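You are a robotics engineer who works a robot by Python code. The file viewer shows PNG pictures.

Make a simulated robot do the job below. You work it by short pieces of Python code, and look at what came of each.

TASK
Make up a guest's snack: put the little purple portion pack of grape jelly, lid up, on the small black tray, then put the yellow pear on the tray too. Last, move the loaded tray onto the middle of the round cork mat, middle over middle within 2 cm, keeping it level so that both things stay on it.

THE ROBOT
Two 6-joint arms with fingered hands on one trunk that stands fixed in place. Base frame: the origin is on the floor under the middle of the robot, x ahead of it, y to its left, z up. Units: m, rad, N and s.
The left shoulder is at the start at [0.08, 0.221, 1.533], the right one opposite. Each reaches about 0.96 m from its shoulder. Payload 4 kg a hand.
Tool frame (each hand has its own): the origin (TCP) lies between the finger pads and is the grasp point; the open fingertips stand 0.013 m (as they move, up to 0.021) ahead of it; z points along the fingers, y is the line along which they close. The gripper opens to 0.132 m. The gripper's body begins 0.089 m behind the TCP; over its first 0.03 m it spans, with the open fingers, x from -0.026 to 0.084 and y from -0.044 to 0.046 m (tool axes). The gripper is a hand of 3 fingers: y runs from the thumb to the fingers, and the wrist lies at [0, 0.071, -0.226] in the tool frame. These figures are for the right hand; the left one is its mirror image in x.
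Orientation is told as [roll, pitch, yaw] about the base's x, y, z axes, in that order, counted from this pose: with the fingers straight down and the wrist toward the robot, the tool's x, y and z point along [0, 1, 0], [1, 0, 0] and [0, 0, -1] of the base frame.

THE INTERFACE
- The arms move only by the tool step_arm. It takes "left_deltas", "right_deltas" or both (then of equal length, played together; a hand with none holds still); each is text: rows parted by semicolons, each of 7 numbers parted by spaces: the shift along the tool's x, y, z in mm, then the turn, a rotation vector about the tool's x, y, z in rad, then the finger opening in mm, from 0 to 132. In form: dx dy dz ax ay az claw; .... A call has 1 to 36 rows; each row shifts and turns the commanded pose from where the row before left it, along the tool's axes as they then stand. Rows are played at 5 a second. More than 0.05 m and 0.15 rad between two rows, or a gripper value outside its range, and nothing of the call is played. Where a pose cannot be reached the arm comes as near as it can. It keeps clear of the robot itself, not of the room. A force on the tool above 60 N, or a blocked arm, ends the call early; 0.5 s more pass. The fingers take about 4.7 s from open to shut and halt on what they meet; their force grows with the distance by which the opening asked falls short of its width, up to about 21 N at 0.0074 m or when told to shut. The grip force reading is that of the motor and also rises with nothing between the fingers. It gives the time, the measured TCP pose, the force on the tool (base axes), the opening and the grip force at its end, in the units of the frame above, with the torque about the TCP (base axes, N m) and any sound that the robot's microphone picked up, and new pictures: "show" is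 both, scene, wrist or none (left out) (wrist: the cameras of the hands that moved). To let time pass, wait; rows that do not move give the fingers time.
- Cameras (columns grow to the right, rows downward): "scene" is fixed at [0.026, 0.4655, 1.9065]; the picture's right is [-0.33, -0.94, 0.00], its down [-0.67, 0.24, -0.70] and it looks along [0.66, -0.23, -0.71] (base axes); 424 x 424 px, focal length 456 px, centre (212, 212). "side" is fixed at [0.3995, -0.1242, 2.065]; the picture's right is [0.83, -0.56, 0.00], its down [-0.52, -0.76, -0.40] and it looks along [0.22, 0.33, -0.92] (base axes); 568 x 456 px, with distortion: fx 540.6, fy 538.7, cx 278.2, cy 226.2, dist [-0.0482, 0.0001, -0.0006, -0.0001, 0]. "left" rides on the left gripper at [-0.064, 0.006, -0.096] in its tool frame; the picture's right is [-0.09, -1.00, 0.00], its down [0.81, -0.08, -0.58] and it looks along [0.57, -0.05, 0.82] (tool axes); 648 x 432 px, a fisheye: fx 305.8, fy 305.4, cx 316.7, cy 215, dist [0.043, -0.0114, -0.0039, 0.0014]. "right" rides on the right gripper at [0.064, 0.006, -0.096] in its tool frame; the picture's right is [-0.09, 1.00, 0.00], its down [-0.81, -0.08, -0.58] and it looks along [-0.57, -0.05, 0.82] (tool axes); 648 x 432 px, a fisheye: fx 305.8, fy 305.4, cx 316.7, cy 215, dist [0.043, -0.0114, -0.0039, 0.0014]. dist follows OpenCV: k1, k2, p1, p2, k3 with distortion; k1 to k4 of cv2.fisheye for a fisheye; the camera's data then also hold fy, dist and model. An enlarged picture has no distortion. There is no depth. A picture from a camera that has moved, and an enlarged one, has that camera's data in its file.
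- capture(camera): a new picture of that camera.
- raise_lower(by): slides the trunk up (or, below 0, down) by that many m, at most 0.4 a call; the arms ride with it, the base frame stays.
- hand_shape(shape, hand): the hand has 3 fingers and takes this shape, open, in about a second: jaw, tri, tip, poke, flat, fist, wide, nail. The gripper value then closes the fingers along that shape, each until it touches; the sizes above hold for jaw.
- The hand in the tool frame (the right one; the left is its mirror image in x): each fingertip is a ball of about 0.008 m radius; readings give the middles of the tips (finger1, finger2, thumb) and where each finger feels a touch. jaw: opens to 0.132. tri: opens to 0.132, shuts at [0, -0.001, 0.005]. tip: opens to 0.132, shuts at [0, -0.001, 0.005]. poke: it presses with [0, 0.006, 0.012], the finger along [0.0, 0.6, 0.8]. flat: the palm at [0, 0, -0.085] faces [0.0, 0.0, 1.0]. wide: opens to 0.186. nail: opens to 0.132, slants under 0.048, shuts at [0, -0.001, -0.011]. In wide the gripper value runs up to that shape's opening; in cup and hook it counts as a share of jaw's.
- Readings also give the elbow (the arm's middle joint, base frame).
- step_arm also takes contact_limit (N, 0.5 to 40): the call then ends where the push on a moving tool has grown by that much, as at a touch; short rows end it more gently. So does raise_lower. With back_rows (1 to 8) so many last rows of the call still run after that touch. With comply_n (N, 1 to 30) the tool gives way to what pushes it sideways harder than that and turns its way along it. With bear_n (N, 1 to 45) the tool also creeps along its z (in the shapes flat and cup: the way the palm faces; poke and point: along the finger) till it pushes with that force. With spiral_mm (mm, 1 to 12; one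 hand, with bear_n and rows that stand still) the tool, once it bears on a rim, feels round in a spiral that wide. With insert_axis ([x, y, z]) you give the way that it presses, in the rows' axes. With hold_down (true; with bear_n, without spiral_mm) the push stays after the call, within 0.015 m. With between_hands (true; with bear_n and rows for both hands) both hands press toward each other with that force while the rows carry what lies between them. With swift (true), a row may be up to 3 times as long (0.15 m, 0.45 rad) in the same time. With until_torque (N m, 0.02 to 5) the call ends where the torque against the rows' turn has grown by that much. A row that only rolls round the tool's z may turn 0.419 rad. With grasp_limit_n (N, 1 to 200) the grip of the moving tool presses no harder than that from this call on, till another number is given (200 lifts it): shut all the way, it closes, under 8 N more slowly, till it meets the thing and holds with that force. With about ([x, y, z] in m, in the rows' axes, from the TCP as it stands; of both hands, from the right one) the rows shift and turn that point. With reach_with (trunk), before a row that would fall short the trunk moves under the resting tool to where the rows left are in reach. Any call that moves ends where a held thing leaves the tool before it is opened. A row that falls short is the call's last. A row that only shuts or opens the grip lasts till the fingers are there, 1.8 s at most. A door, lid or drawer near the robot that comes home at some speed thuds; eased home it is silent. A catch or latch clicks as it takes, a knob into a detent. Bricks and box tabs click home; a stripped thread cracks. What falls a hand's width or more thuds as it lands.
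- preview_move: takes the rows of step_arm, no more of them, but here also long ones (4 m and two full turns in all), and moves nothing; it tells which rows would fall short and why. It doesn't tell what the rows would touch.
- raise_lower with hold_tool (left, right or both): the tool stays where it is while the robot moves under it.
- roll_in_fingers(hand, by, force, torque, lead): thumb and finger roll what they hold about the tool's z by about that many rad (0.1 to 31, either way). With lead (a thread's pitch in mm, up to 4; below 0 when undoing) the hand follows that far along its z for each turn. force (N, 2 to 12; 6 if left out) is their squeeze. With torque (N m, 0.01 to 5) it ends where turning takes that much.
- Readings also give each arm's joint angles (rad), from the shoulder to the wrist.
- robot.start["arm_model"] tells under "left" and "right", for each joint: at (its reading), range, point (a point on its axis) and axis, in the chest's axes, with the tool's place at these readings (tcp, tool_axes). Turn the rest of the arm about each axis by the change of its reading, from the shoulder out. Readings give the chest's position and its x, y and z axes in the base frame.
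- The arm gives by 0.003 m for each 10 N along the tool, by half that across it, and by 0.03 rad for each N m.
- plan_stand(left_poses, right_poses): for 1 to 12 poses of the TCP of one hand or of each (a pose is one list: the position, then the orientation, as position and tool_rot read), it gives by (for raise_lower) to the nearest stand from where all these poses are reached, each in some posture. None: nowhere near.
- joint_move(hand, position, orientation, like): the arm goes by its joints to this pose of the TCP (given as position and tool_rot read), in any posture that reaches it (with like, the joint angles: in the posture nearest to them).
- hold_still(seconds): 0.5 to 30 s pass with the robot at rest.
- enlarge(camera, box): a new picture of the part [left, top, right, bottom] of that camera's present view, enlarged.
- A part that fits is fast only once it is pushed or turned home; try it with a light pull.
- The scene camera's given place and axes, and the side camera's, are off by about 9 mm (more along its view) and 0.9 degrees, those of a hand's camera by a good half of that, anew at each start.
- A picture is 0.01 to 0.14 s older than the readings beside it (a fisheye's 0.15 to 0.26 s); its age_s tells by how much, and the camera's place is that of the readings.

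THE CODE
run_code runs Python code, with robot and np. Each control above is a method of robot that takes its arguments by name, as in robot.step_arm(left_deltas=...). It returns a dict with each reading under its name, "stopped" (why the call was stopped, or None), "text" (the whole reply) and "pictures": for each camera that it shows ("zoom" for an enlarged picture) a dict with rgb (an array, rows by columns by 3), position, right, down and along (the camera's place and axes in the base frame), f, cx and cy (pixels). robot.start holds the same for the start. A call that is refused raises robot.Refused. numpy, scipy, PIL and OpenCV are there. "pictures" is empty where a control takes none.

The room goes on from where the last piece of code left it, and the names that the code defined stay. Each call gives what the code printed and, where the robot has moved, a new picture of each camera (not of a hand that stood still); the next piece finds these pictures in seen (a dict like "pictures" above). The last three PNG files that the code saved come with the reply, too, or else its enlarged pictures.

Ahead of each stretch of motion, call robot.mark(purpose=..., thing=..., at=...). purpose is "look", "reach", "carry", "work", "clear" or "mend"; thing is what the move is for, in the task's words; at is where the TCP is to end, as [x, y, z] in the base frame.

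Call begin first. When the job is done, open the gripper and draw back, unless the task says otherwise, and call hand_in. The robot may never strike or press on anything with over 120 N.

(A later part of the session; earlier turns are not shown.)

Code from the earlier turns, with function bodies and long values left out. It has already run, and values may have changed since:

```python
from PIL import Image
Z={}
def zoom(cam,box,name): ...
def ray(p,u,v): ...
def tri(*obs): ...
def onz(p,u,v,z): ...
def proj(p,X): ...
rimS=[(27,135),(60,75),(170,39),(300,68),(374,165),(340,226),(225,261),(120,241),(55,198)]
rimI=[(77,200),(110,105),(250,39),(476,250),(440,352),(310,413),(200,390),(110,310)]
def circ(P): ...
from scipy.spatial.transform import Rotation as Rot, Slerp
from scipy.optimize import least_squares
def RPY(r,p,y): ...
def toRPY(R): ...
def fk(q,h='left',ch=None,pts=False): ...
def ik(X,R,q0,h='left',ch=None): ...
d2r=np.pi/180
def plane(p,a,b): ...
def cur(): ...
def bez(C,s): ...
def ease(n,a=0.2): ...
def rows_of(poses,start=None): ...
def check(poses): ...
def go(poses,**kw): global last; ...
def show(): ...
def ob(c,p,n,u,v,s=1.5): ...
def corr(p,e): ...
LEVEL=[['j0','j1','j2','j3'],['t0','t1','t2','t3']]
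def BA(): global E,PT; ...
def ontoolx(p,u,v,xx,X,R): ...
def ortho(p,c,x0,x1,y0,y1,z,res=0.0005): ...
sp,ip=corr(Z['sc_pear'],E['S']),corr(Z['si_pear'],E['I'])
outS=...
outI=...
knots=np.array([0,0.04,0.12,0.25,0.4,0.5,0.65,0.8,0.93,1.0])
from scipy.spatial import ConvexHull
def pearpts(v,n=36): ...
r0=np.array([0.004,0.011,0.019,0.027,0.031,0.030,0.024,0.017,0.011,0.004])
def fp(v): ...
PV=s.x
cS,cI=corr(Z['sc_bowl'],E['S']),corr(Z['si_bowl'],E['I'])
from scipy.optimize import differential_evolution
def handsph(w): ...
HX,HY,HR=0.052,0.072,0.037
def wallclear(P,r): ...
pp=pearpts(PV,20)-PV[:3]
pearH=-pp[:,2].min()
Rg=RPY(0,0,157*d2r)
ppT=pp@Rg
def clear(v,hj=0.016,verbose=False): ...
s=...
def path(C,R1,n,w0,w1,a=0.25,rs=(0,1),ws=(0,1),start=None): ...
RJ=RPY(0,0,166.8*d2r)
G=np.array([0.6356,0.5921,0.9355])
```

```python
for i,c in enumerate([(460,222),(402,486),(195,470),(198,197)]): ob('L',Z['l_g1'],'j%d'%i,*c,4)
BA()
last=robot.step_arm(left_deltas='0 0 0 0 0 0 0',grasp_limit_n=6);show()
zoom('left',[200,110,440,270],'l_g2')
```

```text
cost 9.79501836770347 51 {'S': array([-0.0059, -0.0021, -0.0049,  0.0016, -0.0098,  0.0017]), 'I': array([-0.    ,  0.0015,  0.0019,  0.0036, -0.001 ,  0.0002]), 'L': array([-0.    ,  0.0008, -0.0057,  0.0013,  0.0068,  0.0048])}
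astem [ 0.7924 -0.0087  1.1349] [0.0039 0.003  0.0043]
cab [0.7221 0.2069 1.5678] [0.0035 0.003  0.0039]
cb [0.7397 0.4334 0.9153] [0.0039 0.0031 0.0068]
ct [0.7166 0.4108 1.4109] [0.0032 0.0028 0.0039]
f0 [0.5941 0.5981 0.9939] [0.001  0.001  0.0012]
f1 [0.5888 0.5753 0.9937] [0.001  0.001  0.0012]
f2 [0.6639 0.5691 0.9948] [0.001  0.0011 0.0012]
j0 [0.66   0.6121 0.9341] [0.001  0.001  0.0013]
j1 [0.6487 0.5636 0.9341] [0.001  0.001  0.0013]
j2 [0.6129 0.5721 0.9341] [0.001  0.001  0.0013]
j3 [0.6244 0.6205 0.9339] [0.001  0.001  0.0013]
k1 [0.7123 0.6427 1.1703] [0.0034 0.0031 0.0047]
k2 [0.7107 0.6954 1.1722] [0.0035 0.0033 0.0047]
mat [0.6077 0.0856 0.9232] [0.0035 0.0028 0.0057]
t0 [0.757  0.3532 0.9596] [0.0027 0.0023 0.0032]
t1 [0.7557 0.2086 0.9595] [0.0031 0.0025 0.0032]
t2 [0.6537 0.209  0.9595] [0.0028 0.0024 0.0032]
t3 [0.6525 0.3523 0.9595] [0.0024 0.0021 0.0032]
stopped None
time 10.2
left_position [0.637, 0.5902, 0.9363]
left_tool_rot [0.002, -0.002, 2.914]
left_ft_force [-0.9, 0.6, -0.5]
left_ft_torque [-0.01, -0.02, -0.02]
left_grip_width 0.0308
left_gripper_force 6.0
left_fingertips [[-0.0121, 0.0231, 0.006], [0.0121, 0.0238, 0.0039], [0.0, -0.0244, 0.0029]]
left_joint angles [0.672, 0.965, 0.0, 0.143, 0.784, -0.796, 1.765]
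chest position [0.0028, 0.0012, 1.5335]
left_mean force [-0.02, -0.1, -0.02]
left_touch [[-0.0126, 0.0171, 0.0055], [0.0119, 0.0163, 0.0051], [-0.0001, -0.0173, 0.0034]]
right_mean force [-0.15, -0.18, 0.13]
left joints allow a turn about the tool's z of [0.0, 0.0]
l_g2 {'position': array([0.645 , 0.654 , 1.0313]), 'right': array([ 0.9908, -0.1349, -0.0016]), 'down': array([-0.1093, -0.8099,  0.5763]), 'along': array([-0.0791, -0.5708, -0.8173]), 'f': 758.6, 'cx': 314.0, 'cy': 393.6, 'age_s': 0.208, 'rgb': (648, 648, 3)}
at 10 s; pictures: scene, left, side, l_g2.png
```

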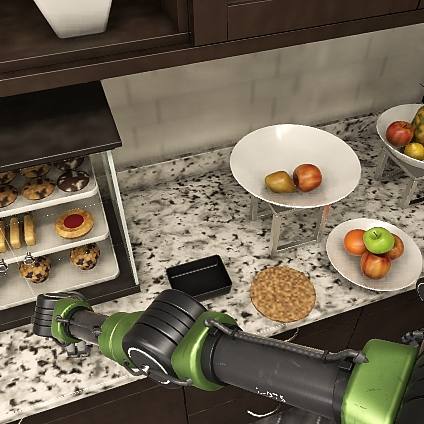

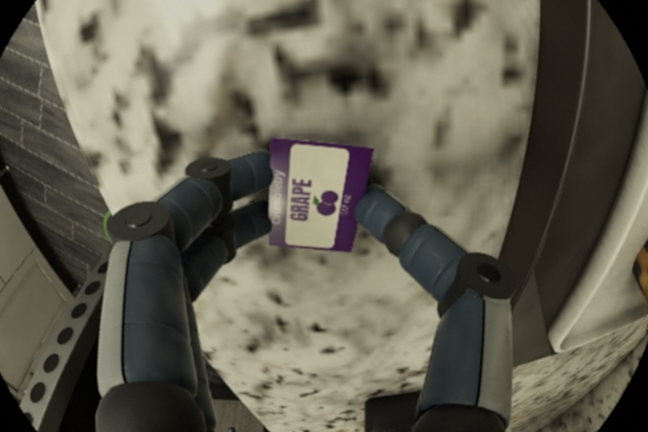

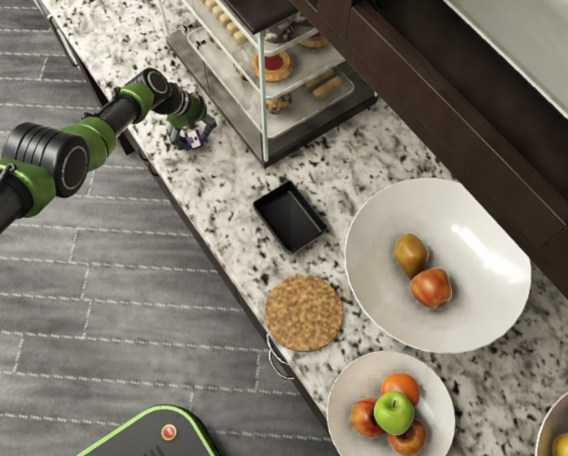

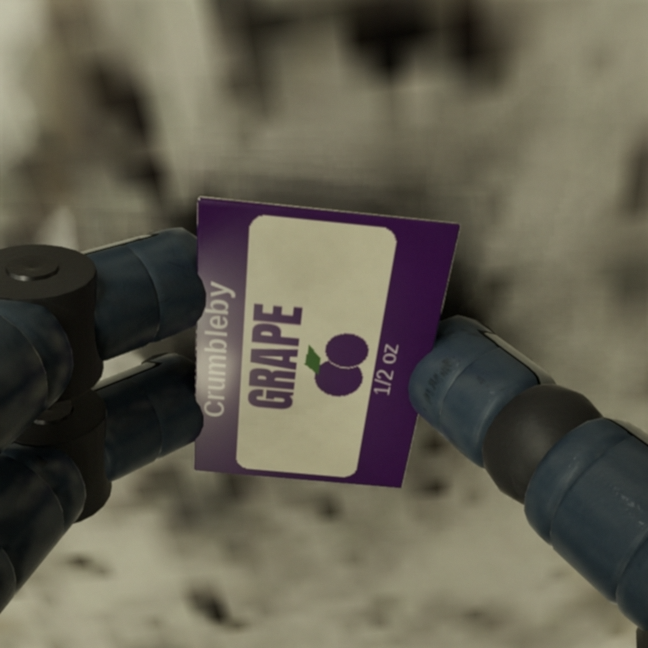

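```python
X,R=cur()
for n,u,v,xx in [('dip',207,166,-0.022),('dip out',186,168,-0.021),('pip',139,219,-0.0235),('tip',404,233,0),('tmcp',487,273,-0.012)]:
    print(n,ontoolx(seen['left'],u,v,xx,X,R))
TC=np.array([0.7046,0.2812])
T=np.array([TC[0]+0.003,TC[1]+0.031,0.992]);RT=RPY(0,0,146*d2r)
poses=path([X+[0,0,0.06],[0.61,0.56,1.03],[0.60,0.36,1.03],[0.65,0.30,1.025],T+[-0.01,0,0.025],T],RT,18,0,0,a=0.3,rs=(0.2,1))
def caseclear(poses):
    m=9
    for x,r,w in poses:
        for p,rad in [([-0.07,0.006,-0.1],0.02),([0,-0.055,-0.05],0.012),([0,0.055,-0.05],0.02),([0,0,-0.11],0.05),([0,0.071,-0.226],0.065)]:
            P=x+r@p;m=min(m,np.hypot(max(0,0.735-P[0]),max(0,0.43-P[1]))-rad)
    return m
print('case clearance',caseclear(poses))
pv=robot.preview_move(left_deltas=rows_of(poses));print(pv['text'])
if 'would fall short' not in pv['text'] and caseclear(poses)>0.025:
    robot.mark(purpose='carry',thing='purple portion pack of grape jelly',at=[T[0],T[1],0.94])
    go(poses)
    zoom('side',[240,160,350,260],'si_t2')
    zoom('left',[150,20,500,340],'l_t2')
```

```text
dip [-0.022   0.038  -0.0131]
dip out [-0.021   0.0454 -0.0133]
pip [-0.0235  0.0459 -0.0457]
tip [ 0.     -0.0328 -0.0127]
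tmcp [-0.012  -0.0479 -0.0454]
case clearance 0.032340283183068044
every row is in reach
left fingertips at the last pose, as now bent (base frame): [[0.692, 0.335, 0.988], [0.678, 0.315, 0.988], [0.724, 0.298, 0.99]]
stopped stopped in row 10 (left hand): the held thing left the tool; the commanded pose is now the measured one
time 12.5
left_position [0.6267, 0.413, 1.0225]
left_tool_rot [-0.006, 0.001, 2.774]
left_ft_force [0.2, -0.6, -0.2]
left_ft_torque [0.0, -0.02, 0.02]
left_grip_width 0.0149
left_gripper_force 0.0
left_fingertips [[-0.0121, 0.0149, 0.0049], [0.0112, 0.0162, 0.0056], [0.0002, -0.0168, 0.0041]]
left_joint angles [0.428, 0.405, 0.0, 1.41, 0.494, -1.311, 2.339]
chest position [0.0029, -0.0002, 1.5321]
left joints allow a turn about the tool's z of [1.396, -0.524]
stopped in row 10 (left hand) the held thing left the tool; the commanded pose is now the measured one
si_t2 {'position': array([ 0.3995, -0.1242,  2.065 ]), 'right': array([ 0.8263, -0.5633,  0.    ]), 'down': array([-0.5172, -0.7586, -0.3963]), 'along': array([ 0.2232,  0.3274, -0.9181]), 'f': 2439.0, 'cx': 208.0, 'cy': 299.9, 'age_s': 0.043, 'rgb': (453, 568, 3)}
l_t2 {'position': array([0.6432, 0.4739, 1.1179]), 'right': array([ 0.9623, -0.272 ,  0.002 ]), 'down': array([-0.2237, -0.7875,  0.5744]), 'along': array([-0.1547, -0.5531, -0.8186]), 'f': 436.6, 'cx': 304.1, 'cy': 400.4, 'age_s': 0.195, 'rgb': (648, 648, 3)}
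at 13 s; pictures: scene, left, side, si_t2.png, l_t2.png
```

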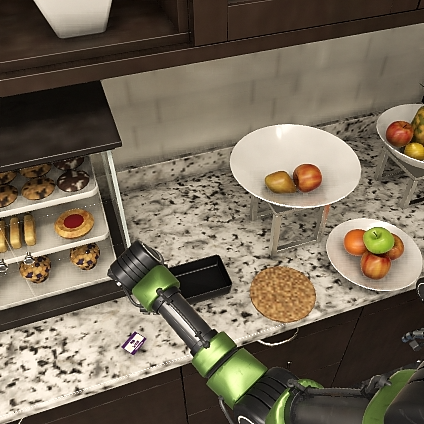

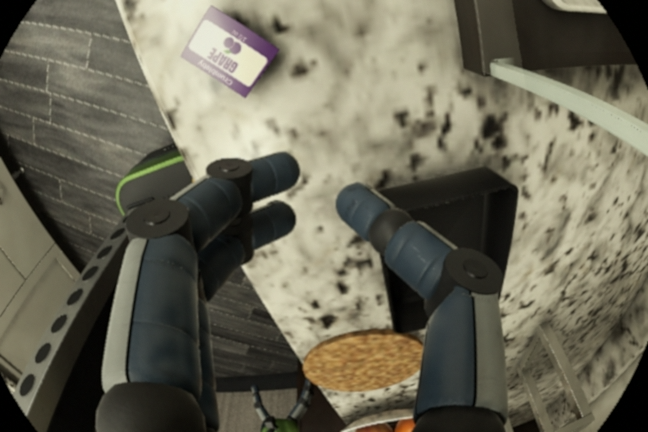

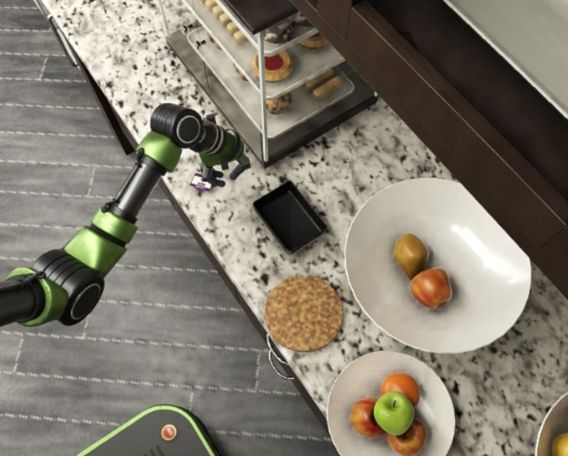

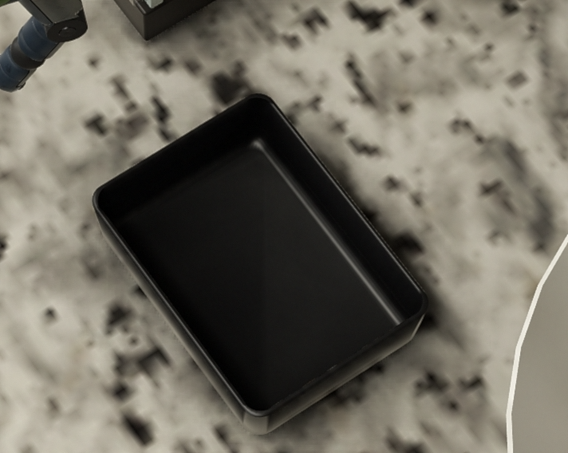

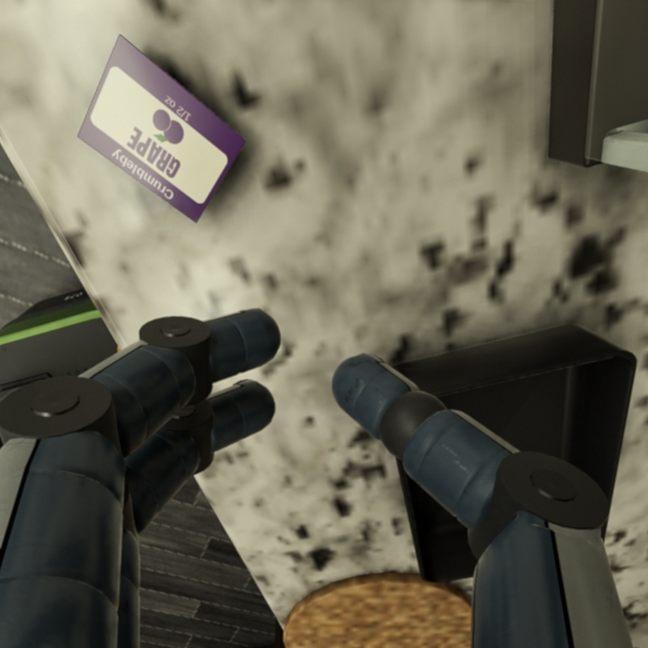

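```python
zoom('scene',[106,316,161,371],'sc_j3')
zoom('side',[173,152,233,212],'si_j3')
zoom('left',[170,0,290,110],'l_j3')
```

```text
sc_j3 {'position': array([0.026 , 0.4655, 1.9065]), 'right': array([-0.332 , -0.9433,  0.    ]), 'down': array([-0.6734,  0.237 , -0.7003]), 'along': array([ 0.6606, -0.2325, -0.7139]), 'f': 3516.7, 'cx': 817.2, 'cy': -801.7, 'age_s': 0.042, 'rgb': (424, 424, 3)}
si_j3 {'position': array([ 0.3995, -0.1242,  2.065 ]), 'right': array([ 0.8263, -0.5633,  0.    ]), 'down': array([-0.5172, -0.7586, -0.3963]), 'along': array([ 0.2232,  0.3274, -0.9181]), 'f': 4057.1, 'cx': 849.2, 'cy': 560.2, 'age_s': 0.026, 'rgb': (453, 568, 3)}
l_j3 {'position': array([0.6432, 0.4741, 1.1178]), 'right': array([ 0.9623, -0.2722,  0.0021]), 'down': array([-0.2238, -0.7869,  0.5751]), 'along': array([-0.1549, -0.5538, -0.8181]), 'f': 1176.3, 'cx': 741.1, 'cy': 1067.8, 'age_s': 0.205, 'rgb': (648, 648, 3)}
at 13 s; pictures: sc_j3.png, si_j3.png, l_j3.png
```

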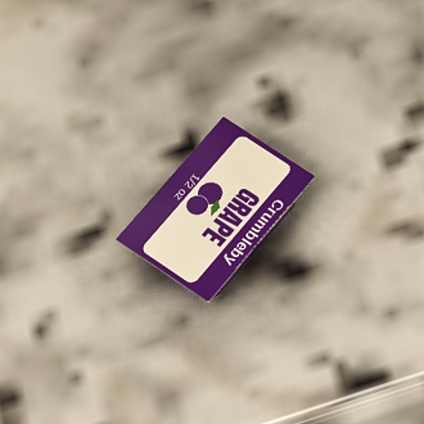

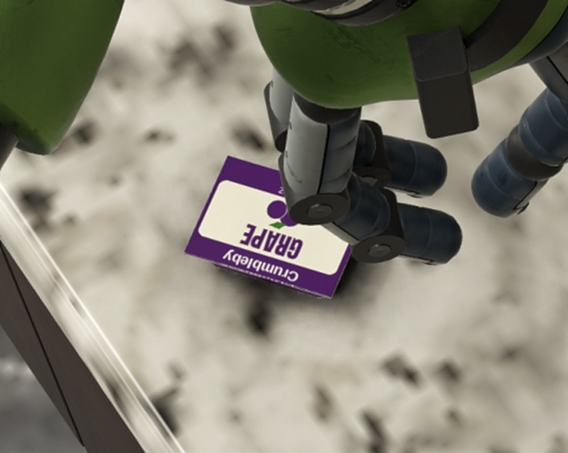

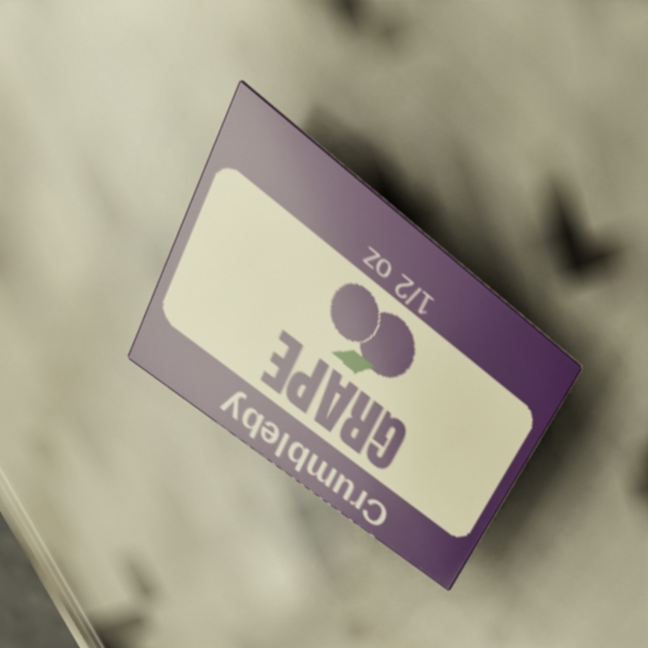

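```python
for i,(a,b,c) in enumerate([((116,239),(227,155),(241,81)),((224,117),None,(581,368)),((315,176),(332,296),(449,589)),((207,302),(185,251),(128,356))]):
    ob('S',Z['sc_j3'],'m%d'%i,*a);ob('L',Z['l_j3'],'m%d'%i,*c,4)
    if b: ob('I',Z['si_j3'],'m%d'%i,*b)
LEVEL.append(['m0','m1','m2','m3','j0'])
ob('L',Z['l_t2'],'t0',635,356,2.5)
BA()
J=np.mean([PT['m%d'%i] for i in range(4)],0);print('jelly',J)
e=PT['m0']-PT['m3']+PT['m1']-PT['m2'];print(np.linalg.norm(e)/2,np.arctan2(e[1],e[0])/d2r)
e=PT['m0']-PT['m1']+PT['m3']-PT['m2'];print(np.linalg.norm(e)/2,np.arctan2(e[1],e[0])/d2r)
ya=np.arctan2(e[1],e[0])/d2r
for y in [ya-90,ya,ya+90]:
    print(y,ik(np.array([J[0],J[1],0.933]),RPY(0,0,y*d2r),last['left_joint angles']))
def clear2(v,long=True,hj=0.014,verbose=False):
    jx,jy,ja,px,py,pa=v;hx,hy=(0.0183,0.025) if long else (0.025,0.0183)
    Rj=RPY(0,0,ja*d2r);H=handsph(2*hy+0.003);P=H[:,:3]@Rj.T+[jx,jy,hj]
    c1=wallclear(P,H[:,3])
    cj=np.array([[a*hx,b*hy,0] for a in(-1,1) for b in(-1,1)])@Rj.T+[jx,jy,0.014];c2=wallclear(cj,0)
    Rp=RPY(0,0,pa*d2r);H=handsph(0.066);P=H[:,:3]@Rp.T+[px,py,pearH+0.006]
    c3=wallclear(P,H[:,3]);Q=ppT@Rp.T+[px,py,pearH];c4=wallclear(Q,0)
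    def dj(P):
        l=abs((P-[jx,jy,0.007])@Rj)-[hx,hy,0.0073]
        return np.linalg.norm(np.maximum(l,0),axis=1)+np.minimum(l[:,:2].max(1),0)*(l[:,2]<0)
    c5=dj(Q).min();c6=(dj(P)-H[:,3]).min()
    if verbose: print(np.round([c1,c2,c3,c4,c5,c6],4))
    return -min(c1,c2,c3,c4,c5,c6)
for jr,pr in [((80,135),(90,135)),((135,180),(90,150)),((80,135),(135,180))]:
  for sg in (1,-1):
    s=differential_evolution(clear2,[(-.035,.035),tuple(sorted((0,sg*.06))),jr,(-.03,.03),tuple(sorted((0,-sg*.05))),pr],seed=1,maxiter=60,popsize=12,tol=1e-3,polish=False)
    print(sg,s.x,-s.fun);clear2(s.x,verbose=True)
```

```text
cost 12.353710752394809 68 {'S': array([-0.0054, -0.0026, -0.0104,  0.002 , -0.0086,  0.0025]), 'I': array([-0.0003,  0.0019, -0.0038,  0.0026, -0.0006,  0.0023]), 'L': array([-0.    ,  0.0007, -0.0058,  0.0015,  0.0062,  0.005 ])}
astem [ 0.7916 -0.0116  1.1362] [0.0025 0.0023 0.0032]
cab [0.7218 0.2051 1.5706] [0.0032 0.0024 0.0029]
cb [0.7396 0.4324 0.9151] [0.0038 0.003  0.0068]
ct [0.7168 0.4099 1.4127] [0.0032 0.0025 0.0035]
f0 [0.5939 0.5982 0.9938] [0.001  0.001  0.0012]
f1 [0.5886 0.5753 0.9936] [0.001  0.001  0.0012]
f2 [0.6639 0.5691 0.9947] [0.001  0.0011 0.0012]
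j0 [0.66   0.6122 0.9338] [0.001  0.001  0.0013]
j1 [0.6486 0.5635 0.9336] [0.001  0.001  0.0012]
j2 [0.6127 0.5721 0.9337] [0.0009 0.001  0.0012]
j3 [0.6243 0.6207 0.9335] [0.001  0.001  0.0013]
k1 [0.7129 0.6429 1.1708] [0.0034 0.0031 0.0047]
k2 [0.7114 0.696  1.1726] [0.0034 0.0032 0.0047]
m0 [0.5907 0.509  0.9339] [0.001  0.001  0.0013]
m1 [0.6206 0.4689 0.9339] [0.0011 0.0011 0.0013]
m2 [0.5914 0.447  0.934 ] [0.001  0.0011 0.0013]
m3 [0.5616 0.4871 0.9339] [0.001  0.001  0.0013]
mat [0.6062 0.0834 0.9237] [0.0027 0.0023 0.0051]
t0 [0.756  0.3508 0.9614] [0.0017 0.0016 0.0021]
t1 [0.7546 0.2064 0.9613] [0.0023 0.0021 0.0022]
t2 [0.6523 0.207  0.9612] [0.0021 0.002  0.0022]
t3 [0.6513 0.3508 0.9612] [0.002  0.0019 0.0022]
jelly [0.5911 0.478  0.9339]
0.036448092264165344 36.8548933448025
0.05000718211123196 126.68551415846595
36.68551415846595 (array([ 0.4853,  0.939 ,  0.    ,  0.2115,  0.1025, -1.8062,  0.1448]), 0.017420916753149388)
126.68551415846595 (array([ 0.5902,  0.5489,  0.    ,  0.9147,  0.7026, -1.4566,  1.5401]), 6.429905248016053e-08)
216.68551415846593 (array([ 0.442 ,  0.3374,  0.    ,  1.2476, -0.162 , -0.9031,  3.3952]), 8.960534548083987e-12)
1 [  0.0268   0.0115  96.6493  -0.0058  -0.0237 124.9186] 0.004098446706910737
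[0.0044 0.0041 0.0042 0.0041 0.0041 0.0264]
-1 [  0.0246  -0.0138  89.9141  -0.0041   0.0205 134.7919] 0.0009921830842591758
[0.0025 0.0091 0.0017 0.0106 0.001  0.0133]
1 [  0.0038   0.0193 138.4684  -0.003   -0.0269 131.1631] 0.004102629898637107
[0.0042 0.0174 0.0041 0.0047 0.0042 0.0136]
-1 [  0.0034  -0.0302 140.8903   0.0163   0.0185  90.1097] 0.0030708382286717094
[0.0031 0.0118 0.0031 0.0035 0.0031 0.0133]
1 [  0.0261   0.012  100.1865  -0.0021  -0.0263 135.0961] 0.0034188742932164673
[0.0036 0.0034 0.0034 0.0035 0.0034 0.0287]
-1 [  0.03    -0.0141  92.0036  -0.002    0.025  139.0505] 0.0022626580252997526
[0.0023 0.0028 0.0023 0.015  0.0023 0.0133]
at 13 s; pictures: none, as the robot has not moved
```

```python
X,R=cur()
RJ=RPY(0,0,126.7*d2r)@Rot.from_rotvec([-0.012,0,0]).as_matrix()
print('thumb dz',(RJ@[0,-0.035,0])[2])
G=np.array([J[0],J[1],0.940])
robot.mark(purpose='mend',thing='purple portion pack of grape jelly',at=[G[0],G[1],0.933])
poses=path([[0.605,0.455,1.025],G+[0,0,0.075],G+[0,0,0.04],G],RJ,15,15,66,a=0.35,rs=(0,0.75))
poses=[(x,r,min(66,15+6*(i+1))) for i,(x,r,w) in enumerate(poses)]
go(poses)
X,R=cur();print('jelly in tool',R.T@(J-X))
zoom('left',[190,110,450,280],'l_g3')
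```

```text
thumb dz -0.00041998992007257575
stopped None
time 17.2
left_position [0.5908, 0.4759, 0.9411]
left_tool_rot [-0.001, -0.009, 2.212]
left_ft_force [0.4, 1.0, -0.4]
left_ft_torque [-0.01, -0.01, -0.03]
left_grip_width 0.0653
left_gripper_force 0.1
left_fingertips [[-0.0121, 0.0415, 0.005], [0.0118, 0.0411, 0.005], [-0.0012, -0.0419, 0.004]]
left_joint angles [0.588, 0.529, 0.0, 0.976, 0.693, -1.484, 1.567]
chest position [0.0047, 0.0015, 1.5328]
left joints allow a turn about the tool's z of [0.873, -1.222]
jelly in tool [-0.0015  0.0014  0.0072]
l_g3 {'position': array([0.6382, 0.5198, 1.0355]), 'right': array([ 0.6698, -0.7425, -0.0086]), 'down': array([-0.6046, -0.5521,  0.5741]), 'along': array([-0.4311, -0.3794, -0.8187]), 'f': 694.3, 'cx': 314.7, 'cy': 375.8, 'age_s': 0.217, 'rgb': (648, 648, 3)}
at 17 s; pictures: scene, left, side, l_g3.png
```

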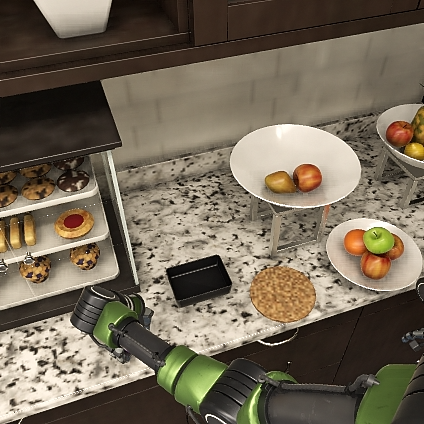

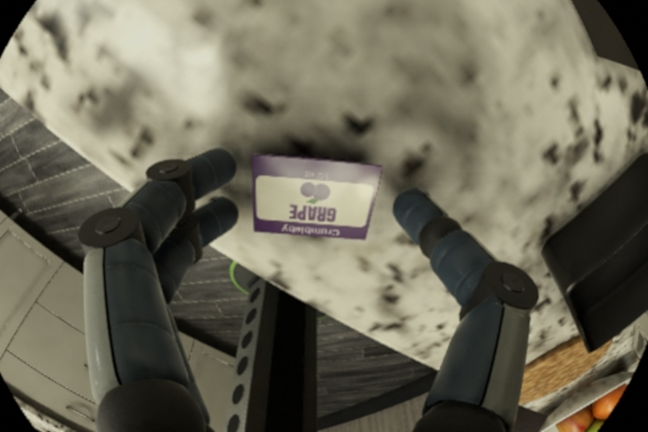

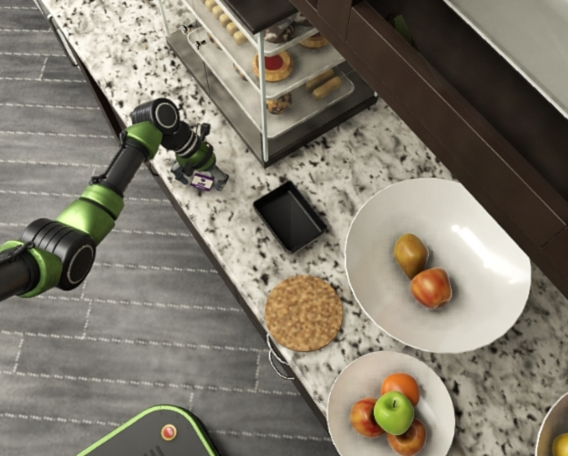

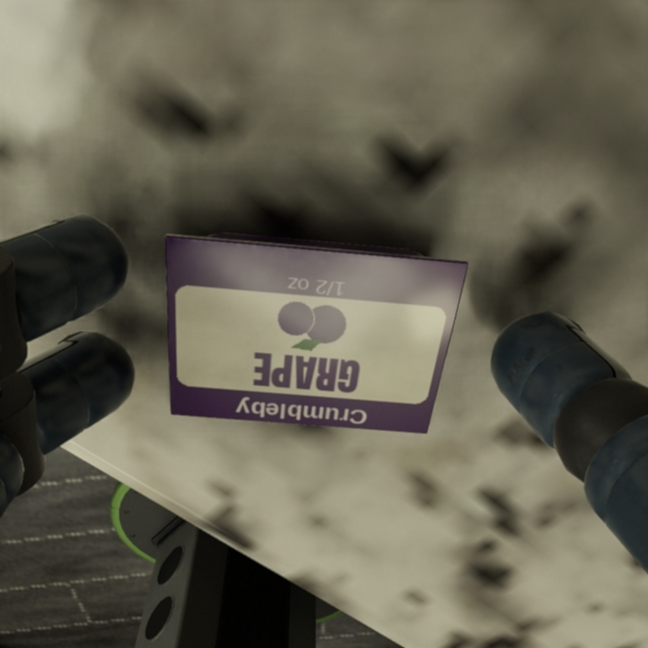

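```python
pl=corr(Z['l_g3'],E['L'])
c=np.array([onz(pl,u,v,0.9339) for u,v in [(164,235),(468,261),(428,433),(170,414)]])
d=R.T@(c.mean(0)-X);print(d,np.linalg.norm(c[0]-c[1]),np.linalg.norm(c[1]-c[2]))
dx,dy=d[0]*1000,d[1]*1000
rows='; '.join(['%.2f %.2f 2.2 0 0 0 62'%(dx/2,dy/2)]*2+['0 0 1.0 0 0 0 62']*7)
last=robot.step_arm(left_deltas=rows,contact_limit=2.0);show()
```

```text
[0.0003 0.002  0.0072] 0.05076630028080082 0.0375903983690016
stopped stopped in row 7 (left hand): the force on the tool changed by as much as was asked; the commanded pose now lies on the row's line, as far along as the tool got
time 19.1
left_position [0.5882, 0.4793, 0.9345]
left_tool_rot [-0.001, -0.007, 2.212]
left_ft_force [0.9, 0.7, 0.2]
left_ft_torque [-0.05, 0.0, 0.01]
left_grip_width 0.0617
left_gripper_force 0.0
left_fingertips [[-0.0121, 0.0384, 0.0045], [0.0118, 0.039, 0.0051], [-0.0002, -0.04, 0.0033]]
left_joint angles [0.593, 0.531, 0.0, 0.956, 0.695, -1.475, 1.552]
chest position [0.0047, 0.0015, 1.5328]
left_touch [None, None, [0.0005, -0.0437, 0.0141]]
left joints allow a turn about the tool's z of [0.873, -1.222]
stopped in row 7 (left hand) the force on the tool changed by as much as was asked; the commanded pose now lies on the row's line, as far along as the tool got
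at 19 s; pictures: scene, left, side
```

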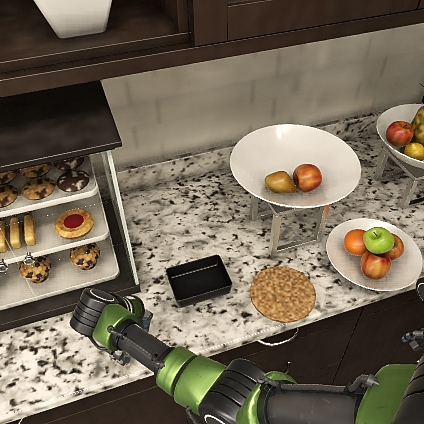

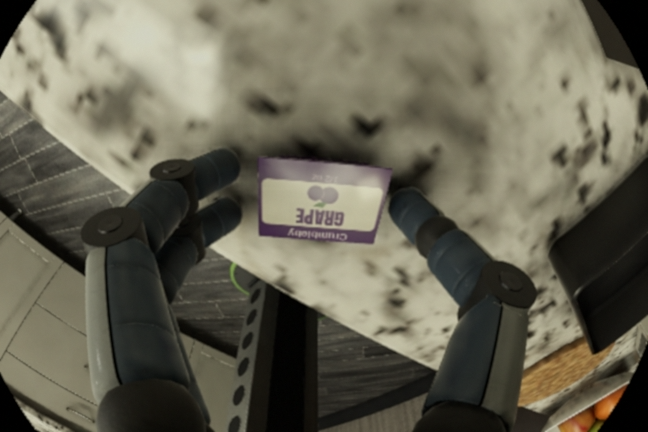

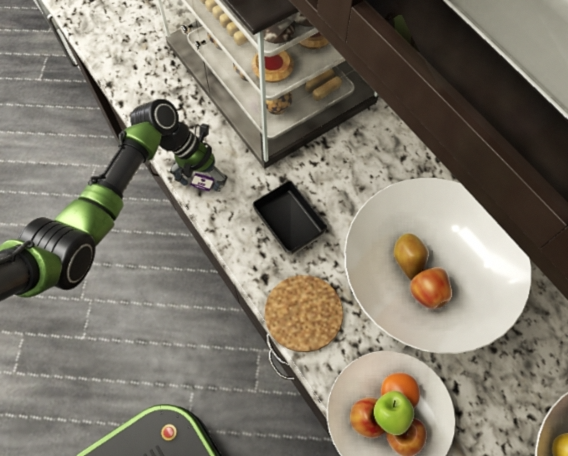

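```python
last=robot.step_arm(left_deltas='0 -1.5 1.0 0 0 0 62; 0 0 0 0 0 0 0',grasp_limit_n=5,bear_n=3);show()
X,R=cur()
print([None if t is None else R@np.array(t)+X for t in last.get('left_touch',[])])
zoom('left',[190,110,450,280],'l_g4')
zoom('side',[173,152,233,212],'si_j4')
```

```text
stopped None
time 21.0
left_position [0.5896, 0.4787, 0.9354]
left_tool_rot [-0.002, -0.003, 2.211]
left_ft_force [0.9, -0.1, 3.2]
left_ft_torque [-0.1, -0.1, 0.02]
left_grip_width 0.0421
left_gripper_force 4.6
left_fingertips [[-0.0122, 0.0271, 0.005], [0.0118, 0.0275, 0.0051], [0.0, -0.0321, 0.0042]]
left_joint angles [0.59, 0.531, 0.0, 0.956, 0.698, -1.471, 1.553]
chest position [0.0028, 0.0001, 1.5322]
left_touch [[-0.011, 0.0213, 0.0045], [0.0118, 0.0212, 0.0053], [0.0004, -0.0291, 0.0094]]
left joints allow a turn about the tool's z of [0.873, -1.222]
[array([0.5857, 0.5024, 0.931 ]), array([0.5675, 0.4887, 0.9301]), array([0.6067, 0.4552, 0.9259])]
l_g4 {'position': array([0.6381, 0.5198, 1.0308]), 'right': array([ 0.6689, -0.7433, -0.0035]), 'down': array([-0.6081, -0.55  ,  0.5725]), 'along': array([-0.4275, -0.3809, -0.8199]), 'f': 694.3, 'cx': 314.7, 'cy': 375.8, 'age_s': 0.216, 'rgb': (648, 648, 3)}
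si_j4 {'position': array([ 0.3995, -0.1242,  2.065 ]), 'right': array([ 0.8263, -0.5633,  0.    ]), 'down': array([-0.5172, -0.7586, -0.3963]), 'along': array([ 0.2232,  0.3274, -0.9181]), 'f': 4057.1, 'cx': 849.2, 'cy': 560.2, 'age_s': 0.037, 'rgb': (453, 568, 3)}
at 21 s; pictures: scene, left, side, l_g4.png, si_j4.png
```

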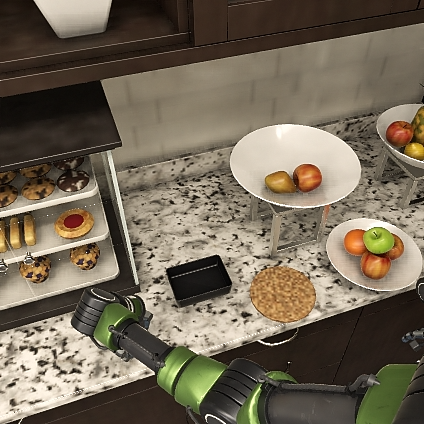

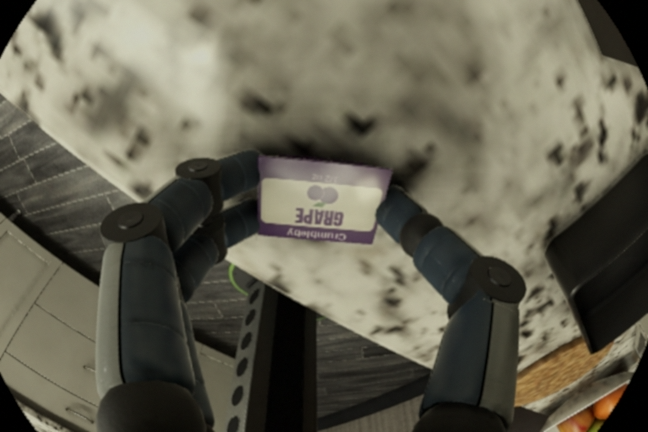

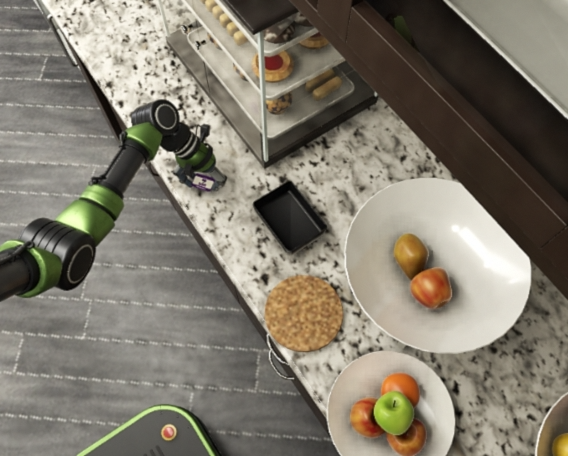

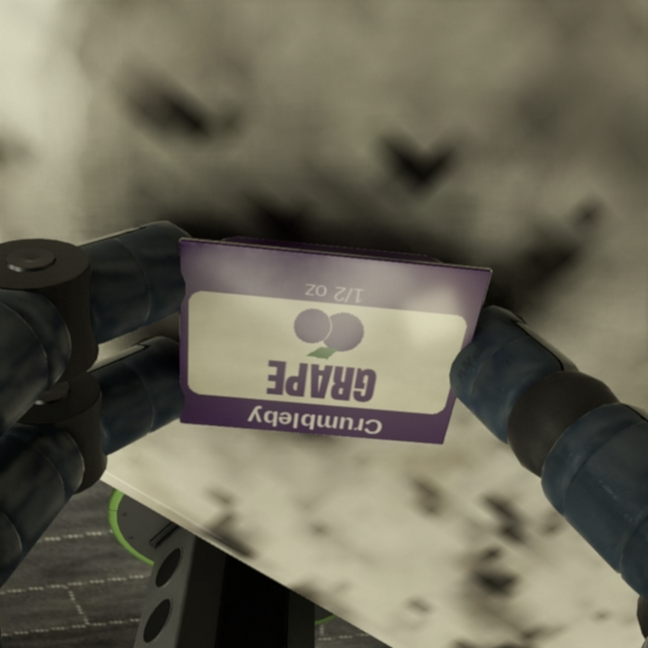

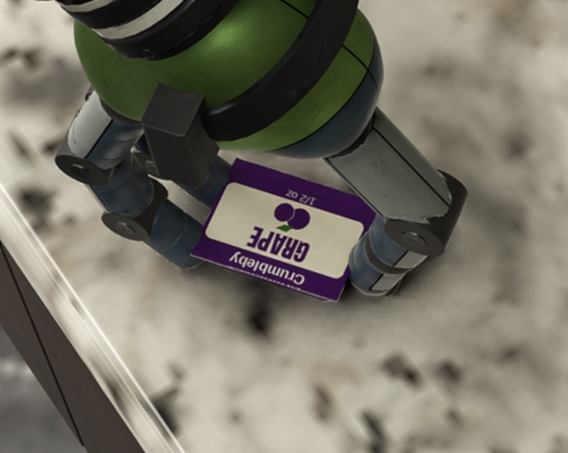

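```python
TC=np.mean([PT['t%d'%i] for i in range(4)],0)[:2];print(TC)
robot.mark(purpose='carry',thing='purple portion pack of grape jelly',at=[TC[0]+0.004,TC[1]+0.02,0.939])
last=robot.step_arm(left_deltas='0 0 -3 0 0 0 0; 0 0 -5 0 0 0 0; 0 0 -5 0 0 0 0; 0 0 -3 0 0 0 0');show()
zoom('left',[190,110,450,280],'l_g5')
```

```text
[0.7036 0.2788]
stopped None
time 22.4
left_position [0.5887, 0.4785, 0.9501]
left_tool_rot [0.001, -0.007, 2.21]
left_ft_force [-0.2, 0.5, -0.5]
left_ft_torque [-0.02, 0.01, -0.02]
left_grip_width 0.041
left_gripper_force 5.7
left_fingertips [[-0.0122, 0.0271, 0.005], [0.0118, 0.0275, 0.0051], [0.0, -0.0321, 0.0042]]
left_joint angles [0.59, 0.52, 0.0, 1.019, 0.691, -1.513, 1.587]
chest position [0.0036, 0.0005, 1.5318]
left_touch [[-0.0115, 0.0217, 0.0055], [0.012, 0.0204, 0.0047], [-0.0003, -0.025, 0.0037]]
left joints allow a turn about the tool's z of [1.047, -1.222]
l_g5 {'position': array([0.6376, 0.5194, 1.0435]), 'right': array([ 0.669 , -0.7433, -0.0092]), 'down': array([-0.605 , -0.5518,  0.5741]), 'along': array([-0.4317, -0.3785, -0.8187]), 'f': 694.3, 'cx': 314.7, 'cy': 375.8, 'age_s': 0.204, 'rgb': (648, 648, 3)}
at 22 s; pictures: scene, left, side, l_g5.png
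```

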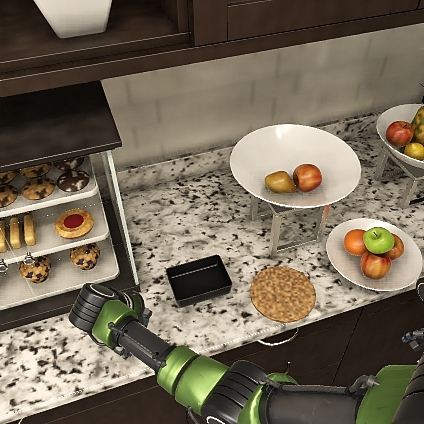

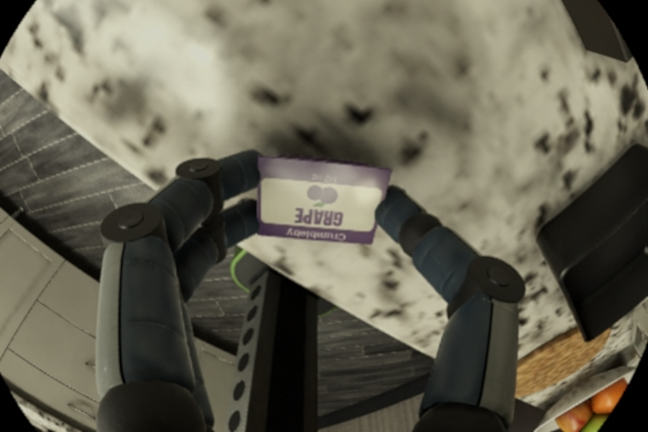

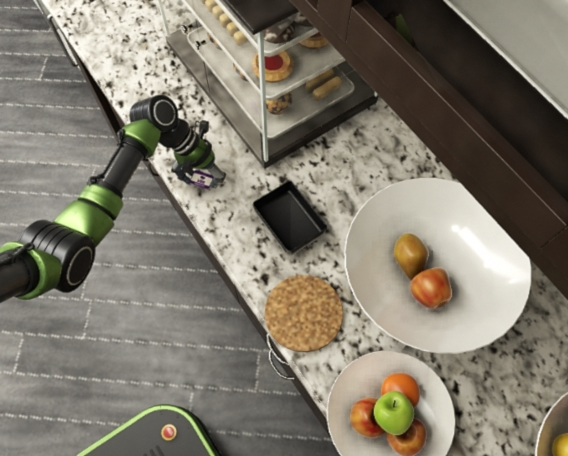

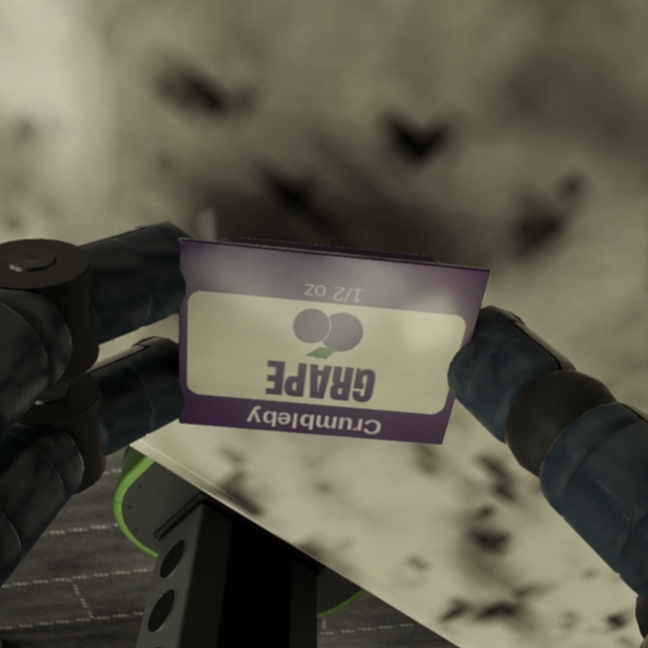

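```python
X,R=cur()
T=np.array([0.7059,0.2994,0.986]);RT=RPY(0,0,138.5*d2r)@Rot.from_rotvec([-0.005,0,0]).as_matrix()
poses=path([X+[0,-0.02,0.03],[0.60,0.39,1.005],[0.65,0.31,1.0],T+[-0.01,0,0.008],T],RT,16,0,0,a=0.35)
print('case clearance',caseclear(poses))
m=9
for x,r,w in poses:
    H=handsph(0.045);P=H[:,:3]@r.T+x
    l=np.c_[abs(P[:,:2]-TC)-[0.055,0.075],P[:,2]-0.961];m=min(m,(np.linalg.norm(np.maximum(l,0),axis=1)-H[:,3]).min())
print('tray clearance',m)
pv=robot.preview_move(left_deltas=rows_of(poses));print(pv['text'])
if 'would fall short' not in pv['text'] and caseclear(poses)>0.025 and m>0.009:
    go(poses);print(last.get('left_touch'))
    zoom('side',[240,160,350,260],'si_t3')
    zoom('left',[120,0,520,330],'l_t3')
    Image.fromarray(((Z['l_t3']['rgb']/255.)**0.55*255).astype(np.uint8)).save('l_t3.png')
```

```text
case clearance 0.03516067306848736
tray clearance 0.011842550656145043
every row is in reach
left fingertips at the last pose, as now bent (base frame): [[0.694, 0.326, 0.979], [0.677, 0.309, 0.979], [0.73, 0.278, 0.98]]
stopped None
time 25.9
left_position [0.7062, 0.2995, 0.9839]
left_tool_rot [-0.001, -0.011, 2.413]
left_ft_force [-0.1, -0.5, 0.1]
left_ft_torque [-0.04, 0.01, -0.01]
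left_grip_width 0.041
left_gripper_force 4.7
left_fingertips [[-0.0122, 0.0271, 0.005], [0.0118, 0.0275, 0.0051], [0.0, -0.0321, 0.0042]]
left_joint angles [0.213, 0.6, 0.0, 0.988, 0.583, -1.197, 2.089]
chest position [0.0033, 0.0, 1.5333]
left_touch [[-0.0115, 0.0208, 0.0045], [0.0118, 0.0216, 0.0045], [-0.0001, -0.0255, 0.0045]]
left joints allow a turn about the tool's z of [0.873, -0.698]
[[-0.0115, 0.0208, 0.0045], [0.0118, 0.0216, 0.0045], [-0.0001, -0.0255, 0.0045]]
si_t3 {'position': array([ 0.3995, -0.1242,  2.065 ]), 'right': array([ 0.8263, -0.5633,  0.    ]), 'down': array([-0.5172, -0.7586, -0.3963]), 'along': array([ 0.2232,  0.3274, -0.9181]), 'f': 2439.0, 'cx': 208.0, 'cy': 299.9, 'age_s': 0.022, 'rgb': (453, 568, 3)}
l_t3 {'position': array([0.7454, 0.3488, 1.0795]), 'right': array([ 0.8041, -0.5945, -0.0097]), 'down': array([-0.483 , -0.6627,  0.5722]), 'along': array([-0.3466, -0.4555, -0.82  ]), 'f': 350.9, 'cx': 316.2, 'cy': 419.0, 'age_s': 0.201, 'rgb': (648, 648, 3)}
at 26 s; pictures: scene, left, side, si_t3.png, l_t3.png
```

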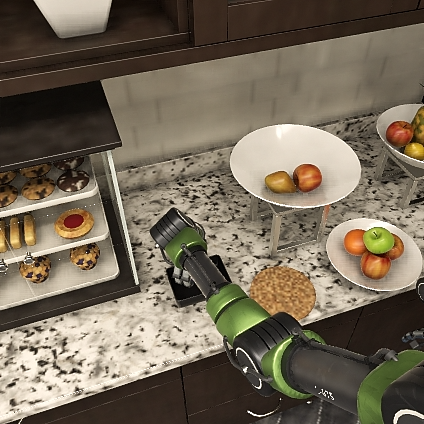

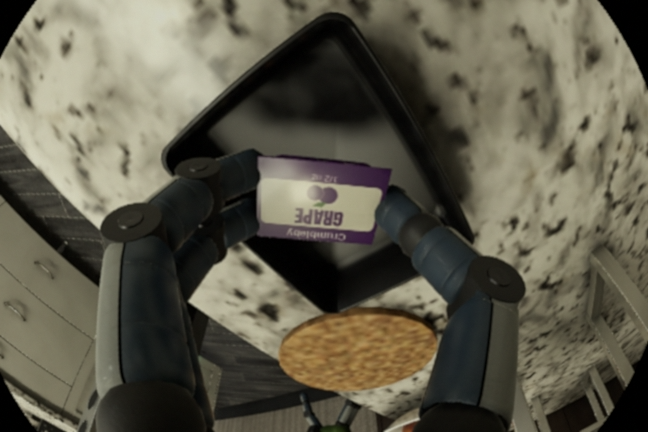

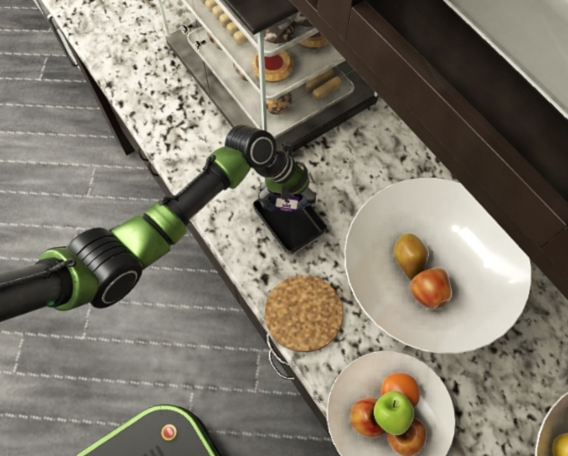

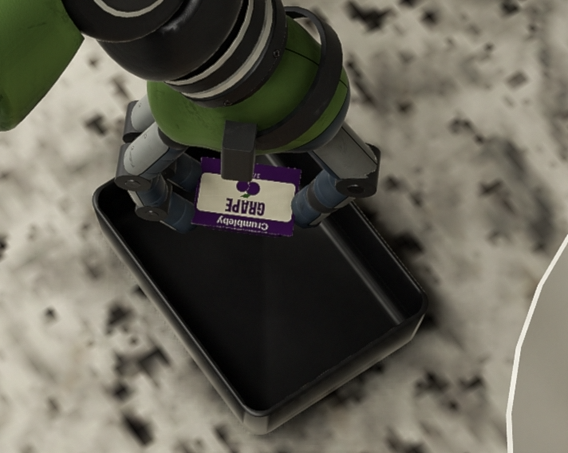

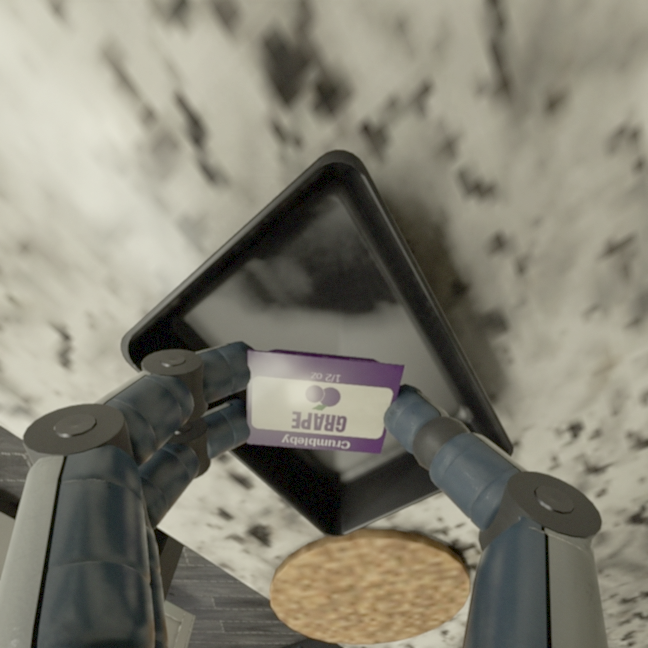

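```python
pl=corr(Z['l_t3'],E['L'])
for n,(u,v) in zip(['t0','t1','t2','t3'],[(340,150),(513,447),(335,535),(122,345)]):
    print(n,onz(pl,u,v,0.9605),PT[n]);ob('L',Z['l_t3'],n,u,v,2.5)
ob('L',Z['l_t3'],'mat',368,578,6)
BA()
TC=np.mean([PT['t%d'%i] for i in range(4)],0)[:2];print(TC)
```

```text
t0 [0.7557 0.3518 0.9605] [0.756  0.3508 0.9614]
t1 [0.7584 0.2159 0.9605] [0.7546 0.2064 0.9613]
t2 [0.6569 0.2119 0.9605] [0.6523 0.207  0.9612]
t3 [0.6569 0.3524 0.9605] [0.6513 0.3508 0.9612]
cost 23.274140796440264 78 {'S': array([-0.0044, -0.0037, -0.0058,  0.0007, -0.0111,  0.0017]), 'I': array([ 0.0002,  0.0023, -0.002 ,  0.0041, -0.0006, -0.0006]), 'L': array([ 0.0006,  0.0005, -0.0063,  0.0018,  0.0046,  0.0053])}
astem [ 0.7941 -0.0098  1.1338] [0.0022 0.0019 0.003 ]
cab [0.7226 0.2064 1.569 ] [0.0031 0.0023 0.0029]
cb [0.7405 0.4336 0.9148] [0.0038 0.0029 0.0068]
ct [0.7167 0.4105 1.4123] [0.0032 0.0025 0.0035]
f0 [0.5942 0.5985 0.9938] [0.001  0.001  0.0012]
f1 [0.5889 0.5755 0.9936] [0.001  0.001  0.0012]
f2 [0.6643 0.5694 0.9949] [0.001  0.001  0.0012]
j0 [0.6605 0.6126 0.9341] [0.001  0.001  0.0012]
j1 [0.649 0.564 0.934] [0.0009 0.001  0.0012]
j2 [0.6132 0.5725 0.9339] [0.0009 0.001  0.0012]
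j3 [0.6247 0.6211 0.9338] [0.0009 0.0009 0.0012]
k1 [0.7124 0.6428 1.1715] [0.0033 0.0031 0.0047]
k2 [0.7106 0.6956 1.1735] [0.0034 0.0032 0.0047]
m0 [0.5914 0.5094 0.9343] [0.0009 0.001  0.0013]
m1 [0.6212 0.4694 0.9343] [0.001  0.001  0.0013]
m2 [0.5922 0.4475 0.9343] [0.001  0.001  0.0013]
m3 [0.5623 0.4875 0.9342] [0.0009 0.0009 0.0013]
mat [0.6101 0.085  0.9164] [0.0022 0.002  0.0038]
t0 [0.757  0.3515 0.9586] [0.0011 0.0011 0.0016]
t1 [0.7585 0.2102 0.9578] [0.0014 0.0016 0.0016]
t2 [0.655  0.2086 0.958 ] [0.0015 0.0016 0.0016]
t3 [0.6547 0.3525 0.9579] [0.0014 0.0011 0.0016]
[0.7063 0.2807]
at 26 s; pictures: none, as the robot has not moved
```

```python
X,R=cur()
T=np.array([0.7078,0.3011,0.935])
zs=[0.979,0.974,0.969,0.964,0.959,0.954,0.949,0.945,0.9425,0.9405,0.939,0.9375,0.936,0.9345]
poses=[(np.r_[X[:2]+(T[:2]-X[:2])*min(1,(i+1)/3),z],R,0) for i,z in enumerate(zs)]
go(poses,contact_limit=2.0);print(last.get('left_touch'))
def bright(n): Image.fromarray(((Z[n]['rgb']/255.)**0.55*255).astype(np.uint8)).save(n+'.png')
zoom('side',[240,160,350,260],'si_t4');bright('si_t4')
zoom('left',[60,0,580,400],'l_t4');bright('l_t4')
```

```text
stopped stopped in row 14 (left hand): the force on the tool changed by as much as was asked; the commanded pose now lies on the row's line, as far along as the tool got
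time 29.2
left_position [0.7088, 0.2994, 0.9392]
left_tool_rot [-0.003, -0.009, 2.413]
left_ft_force [-0.1, 0.4, 0.6]
left_ft_torque [-0.03, -0.02, 0.03]
left_grip_width 0.041
left_gripper_force 5.0
left_fingertips [[-0.0124, 0.0284, 0.0052], [0.0118, 0.0275, 0.0051], [-0.0008, -0.0302, 0.0045]]
left_joint angles [0.213, 0.637, 0.0, 0.787, 0.628, -1.063, 1.988]
chest position [0.0032, 0.0, 1.5333]
left_touch [[-0.011, 0.0202, 0.0051], [0.0117, 0.0222, 0.0048], [-0.0004, -0.0264, 0.0057]]
left joints allow a turn about the tool's z of [0.349, -0.698]
stopped in row 14 (left hand) the force on the tool changed by as much as was asked; the commanded pose now lies on the row's line, as far along as the tool got
[[-0.011, 0.0202, 0.0051], [0.0117, 0.0222, 0.0048], [-0.0004, -0.0264, 0.0057]]
si_t4 {'position': array([ 0.3995, -0.1242,  2.065 ]), 'right': array([ 0.8263, -0.5633,  0.    ]), 'down': array([-0.5172, -0.7586, -0.3963]), 'along': array([ 0.2232,  0.3274, -0.9181]), 'f': 2439.0, 'cx': 208.0, 'cy': 299.9, 'age_s': 0.042, 'rgb': (453, 568, 3)}
l_t4 {'position': array([0.7461, 0.3497, 1.0353]), 'right': array([ 0.804 , -0.5945, -0.0084]), 'down': array([-0.4834, -0.662 ,  0.5728]), 'along': array([-0.346 , -0.4565, -0.8197]), 'f': 229.8, 'cx': 316.1, 'cy': 351.3, 'age_s': 0.22, 'rgb': (648, 648, 3)}
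at 29 s; pictures: scene, left, side, si_t4.png, l_t4.png
```

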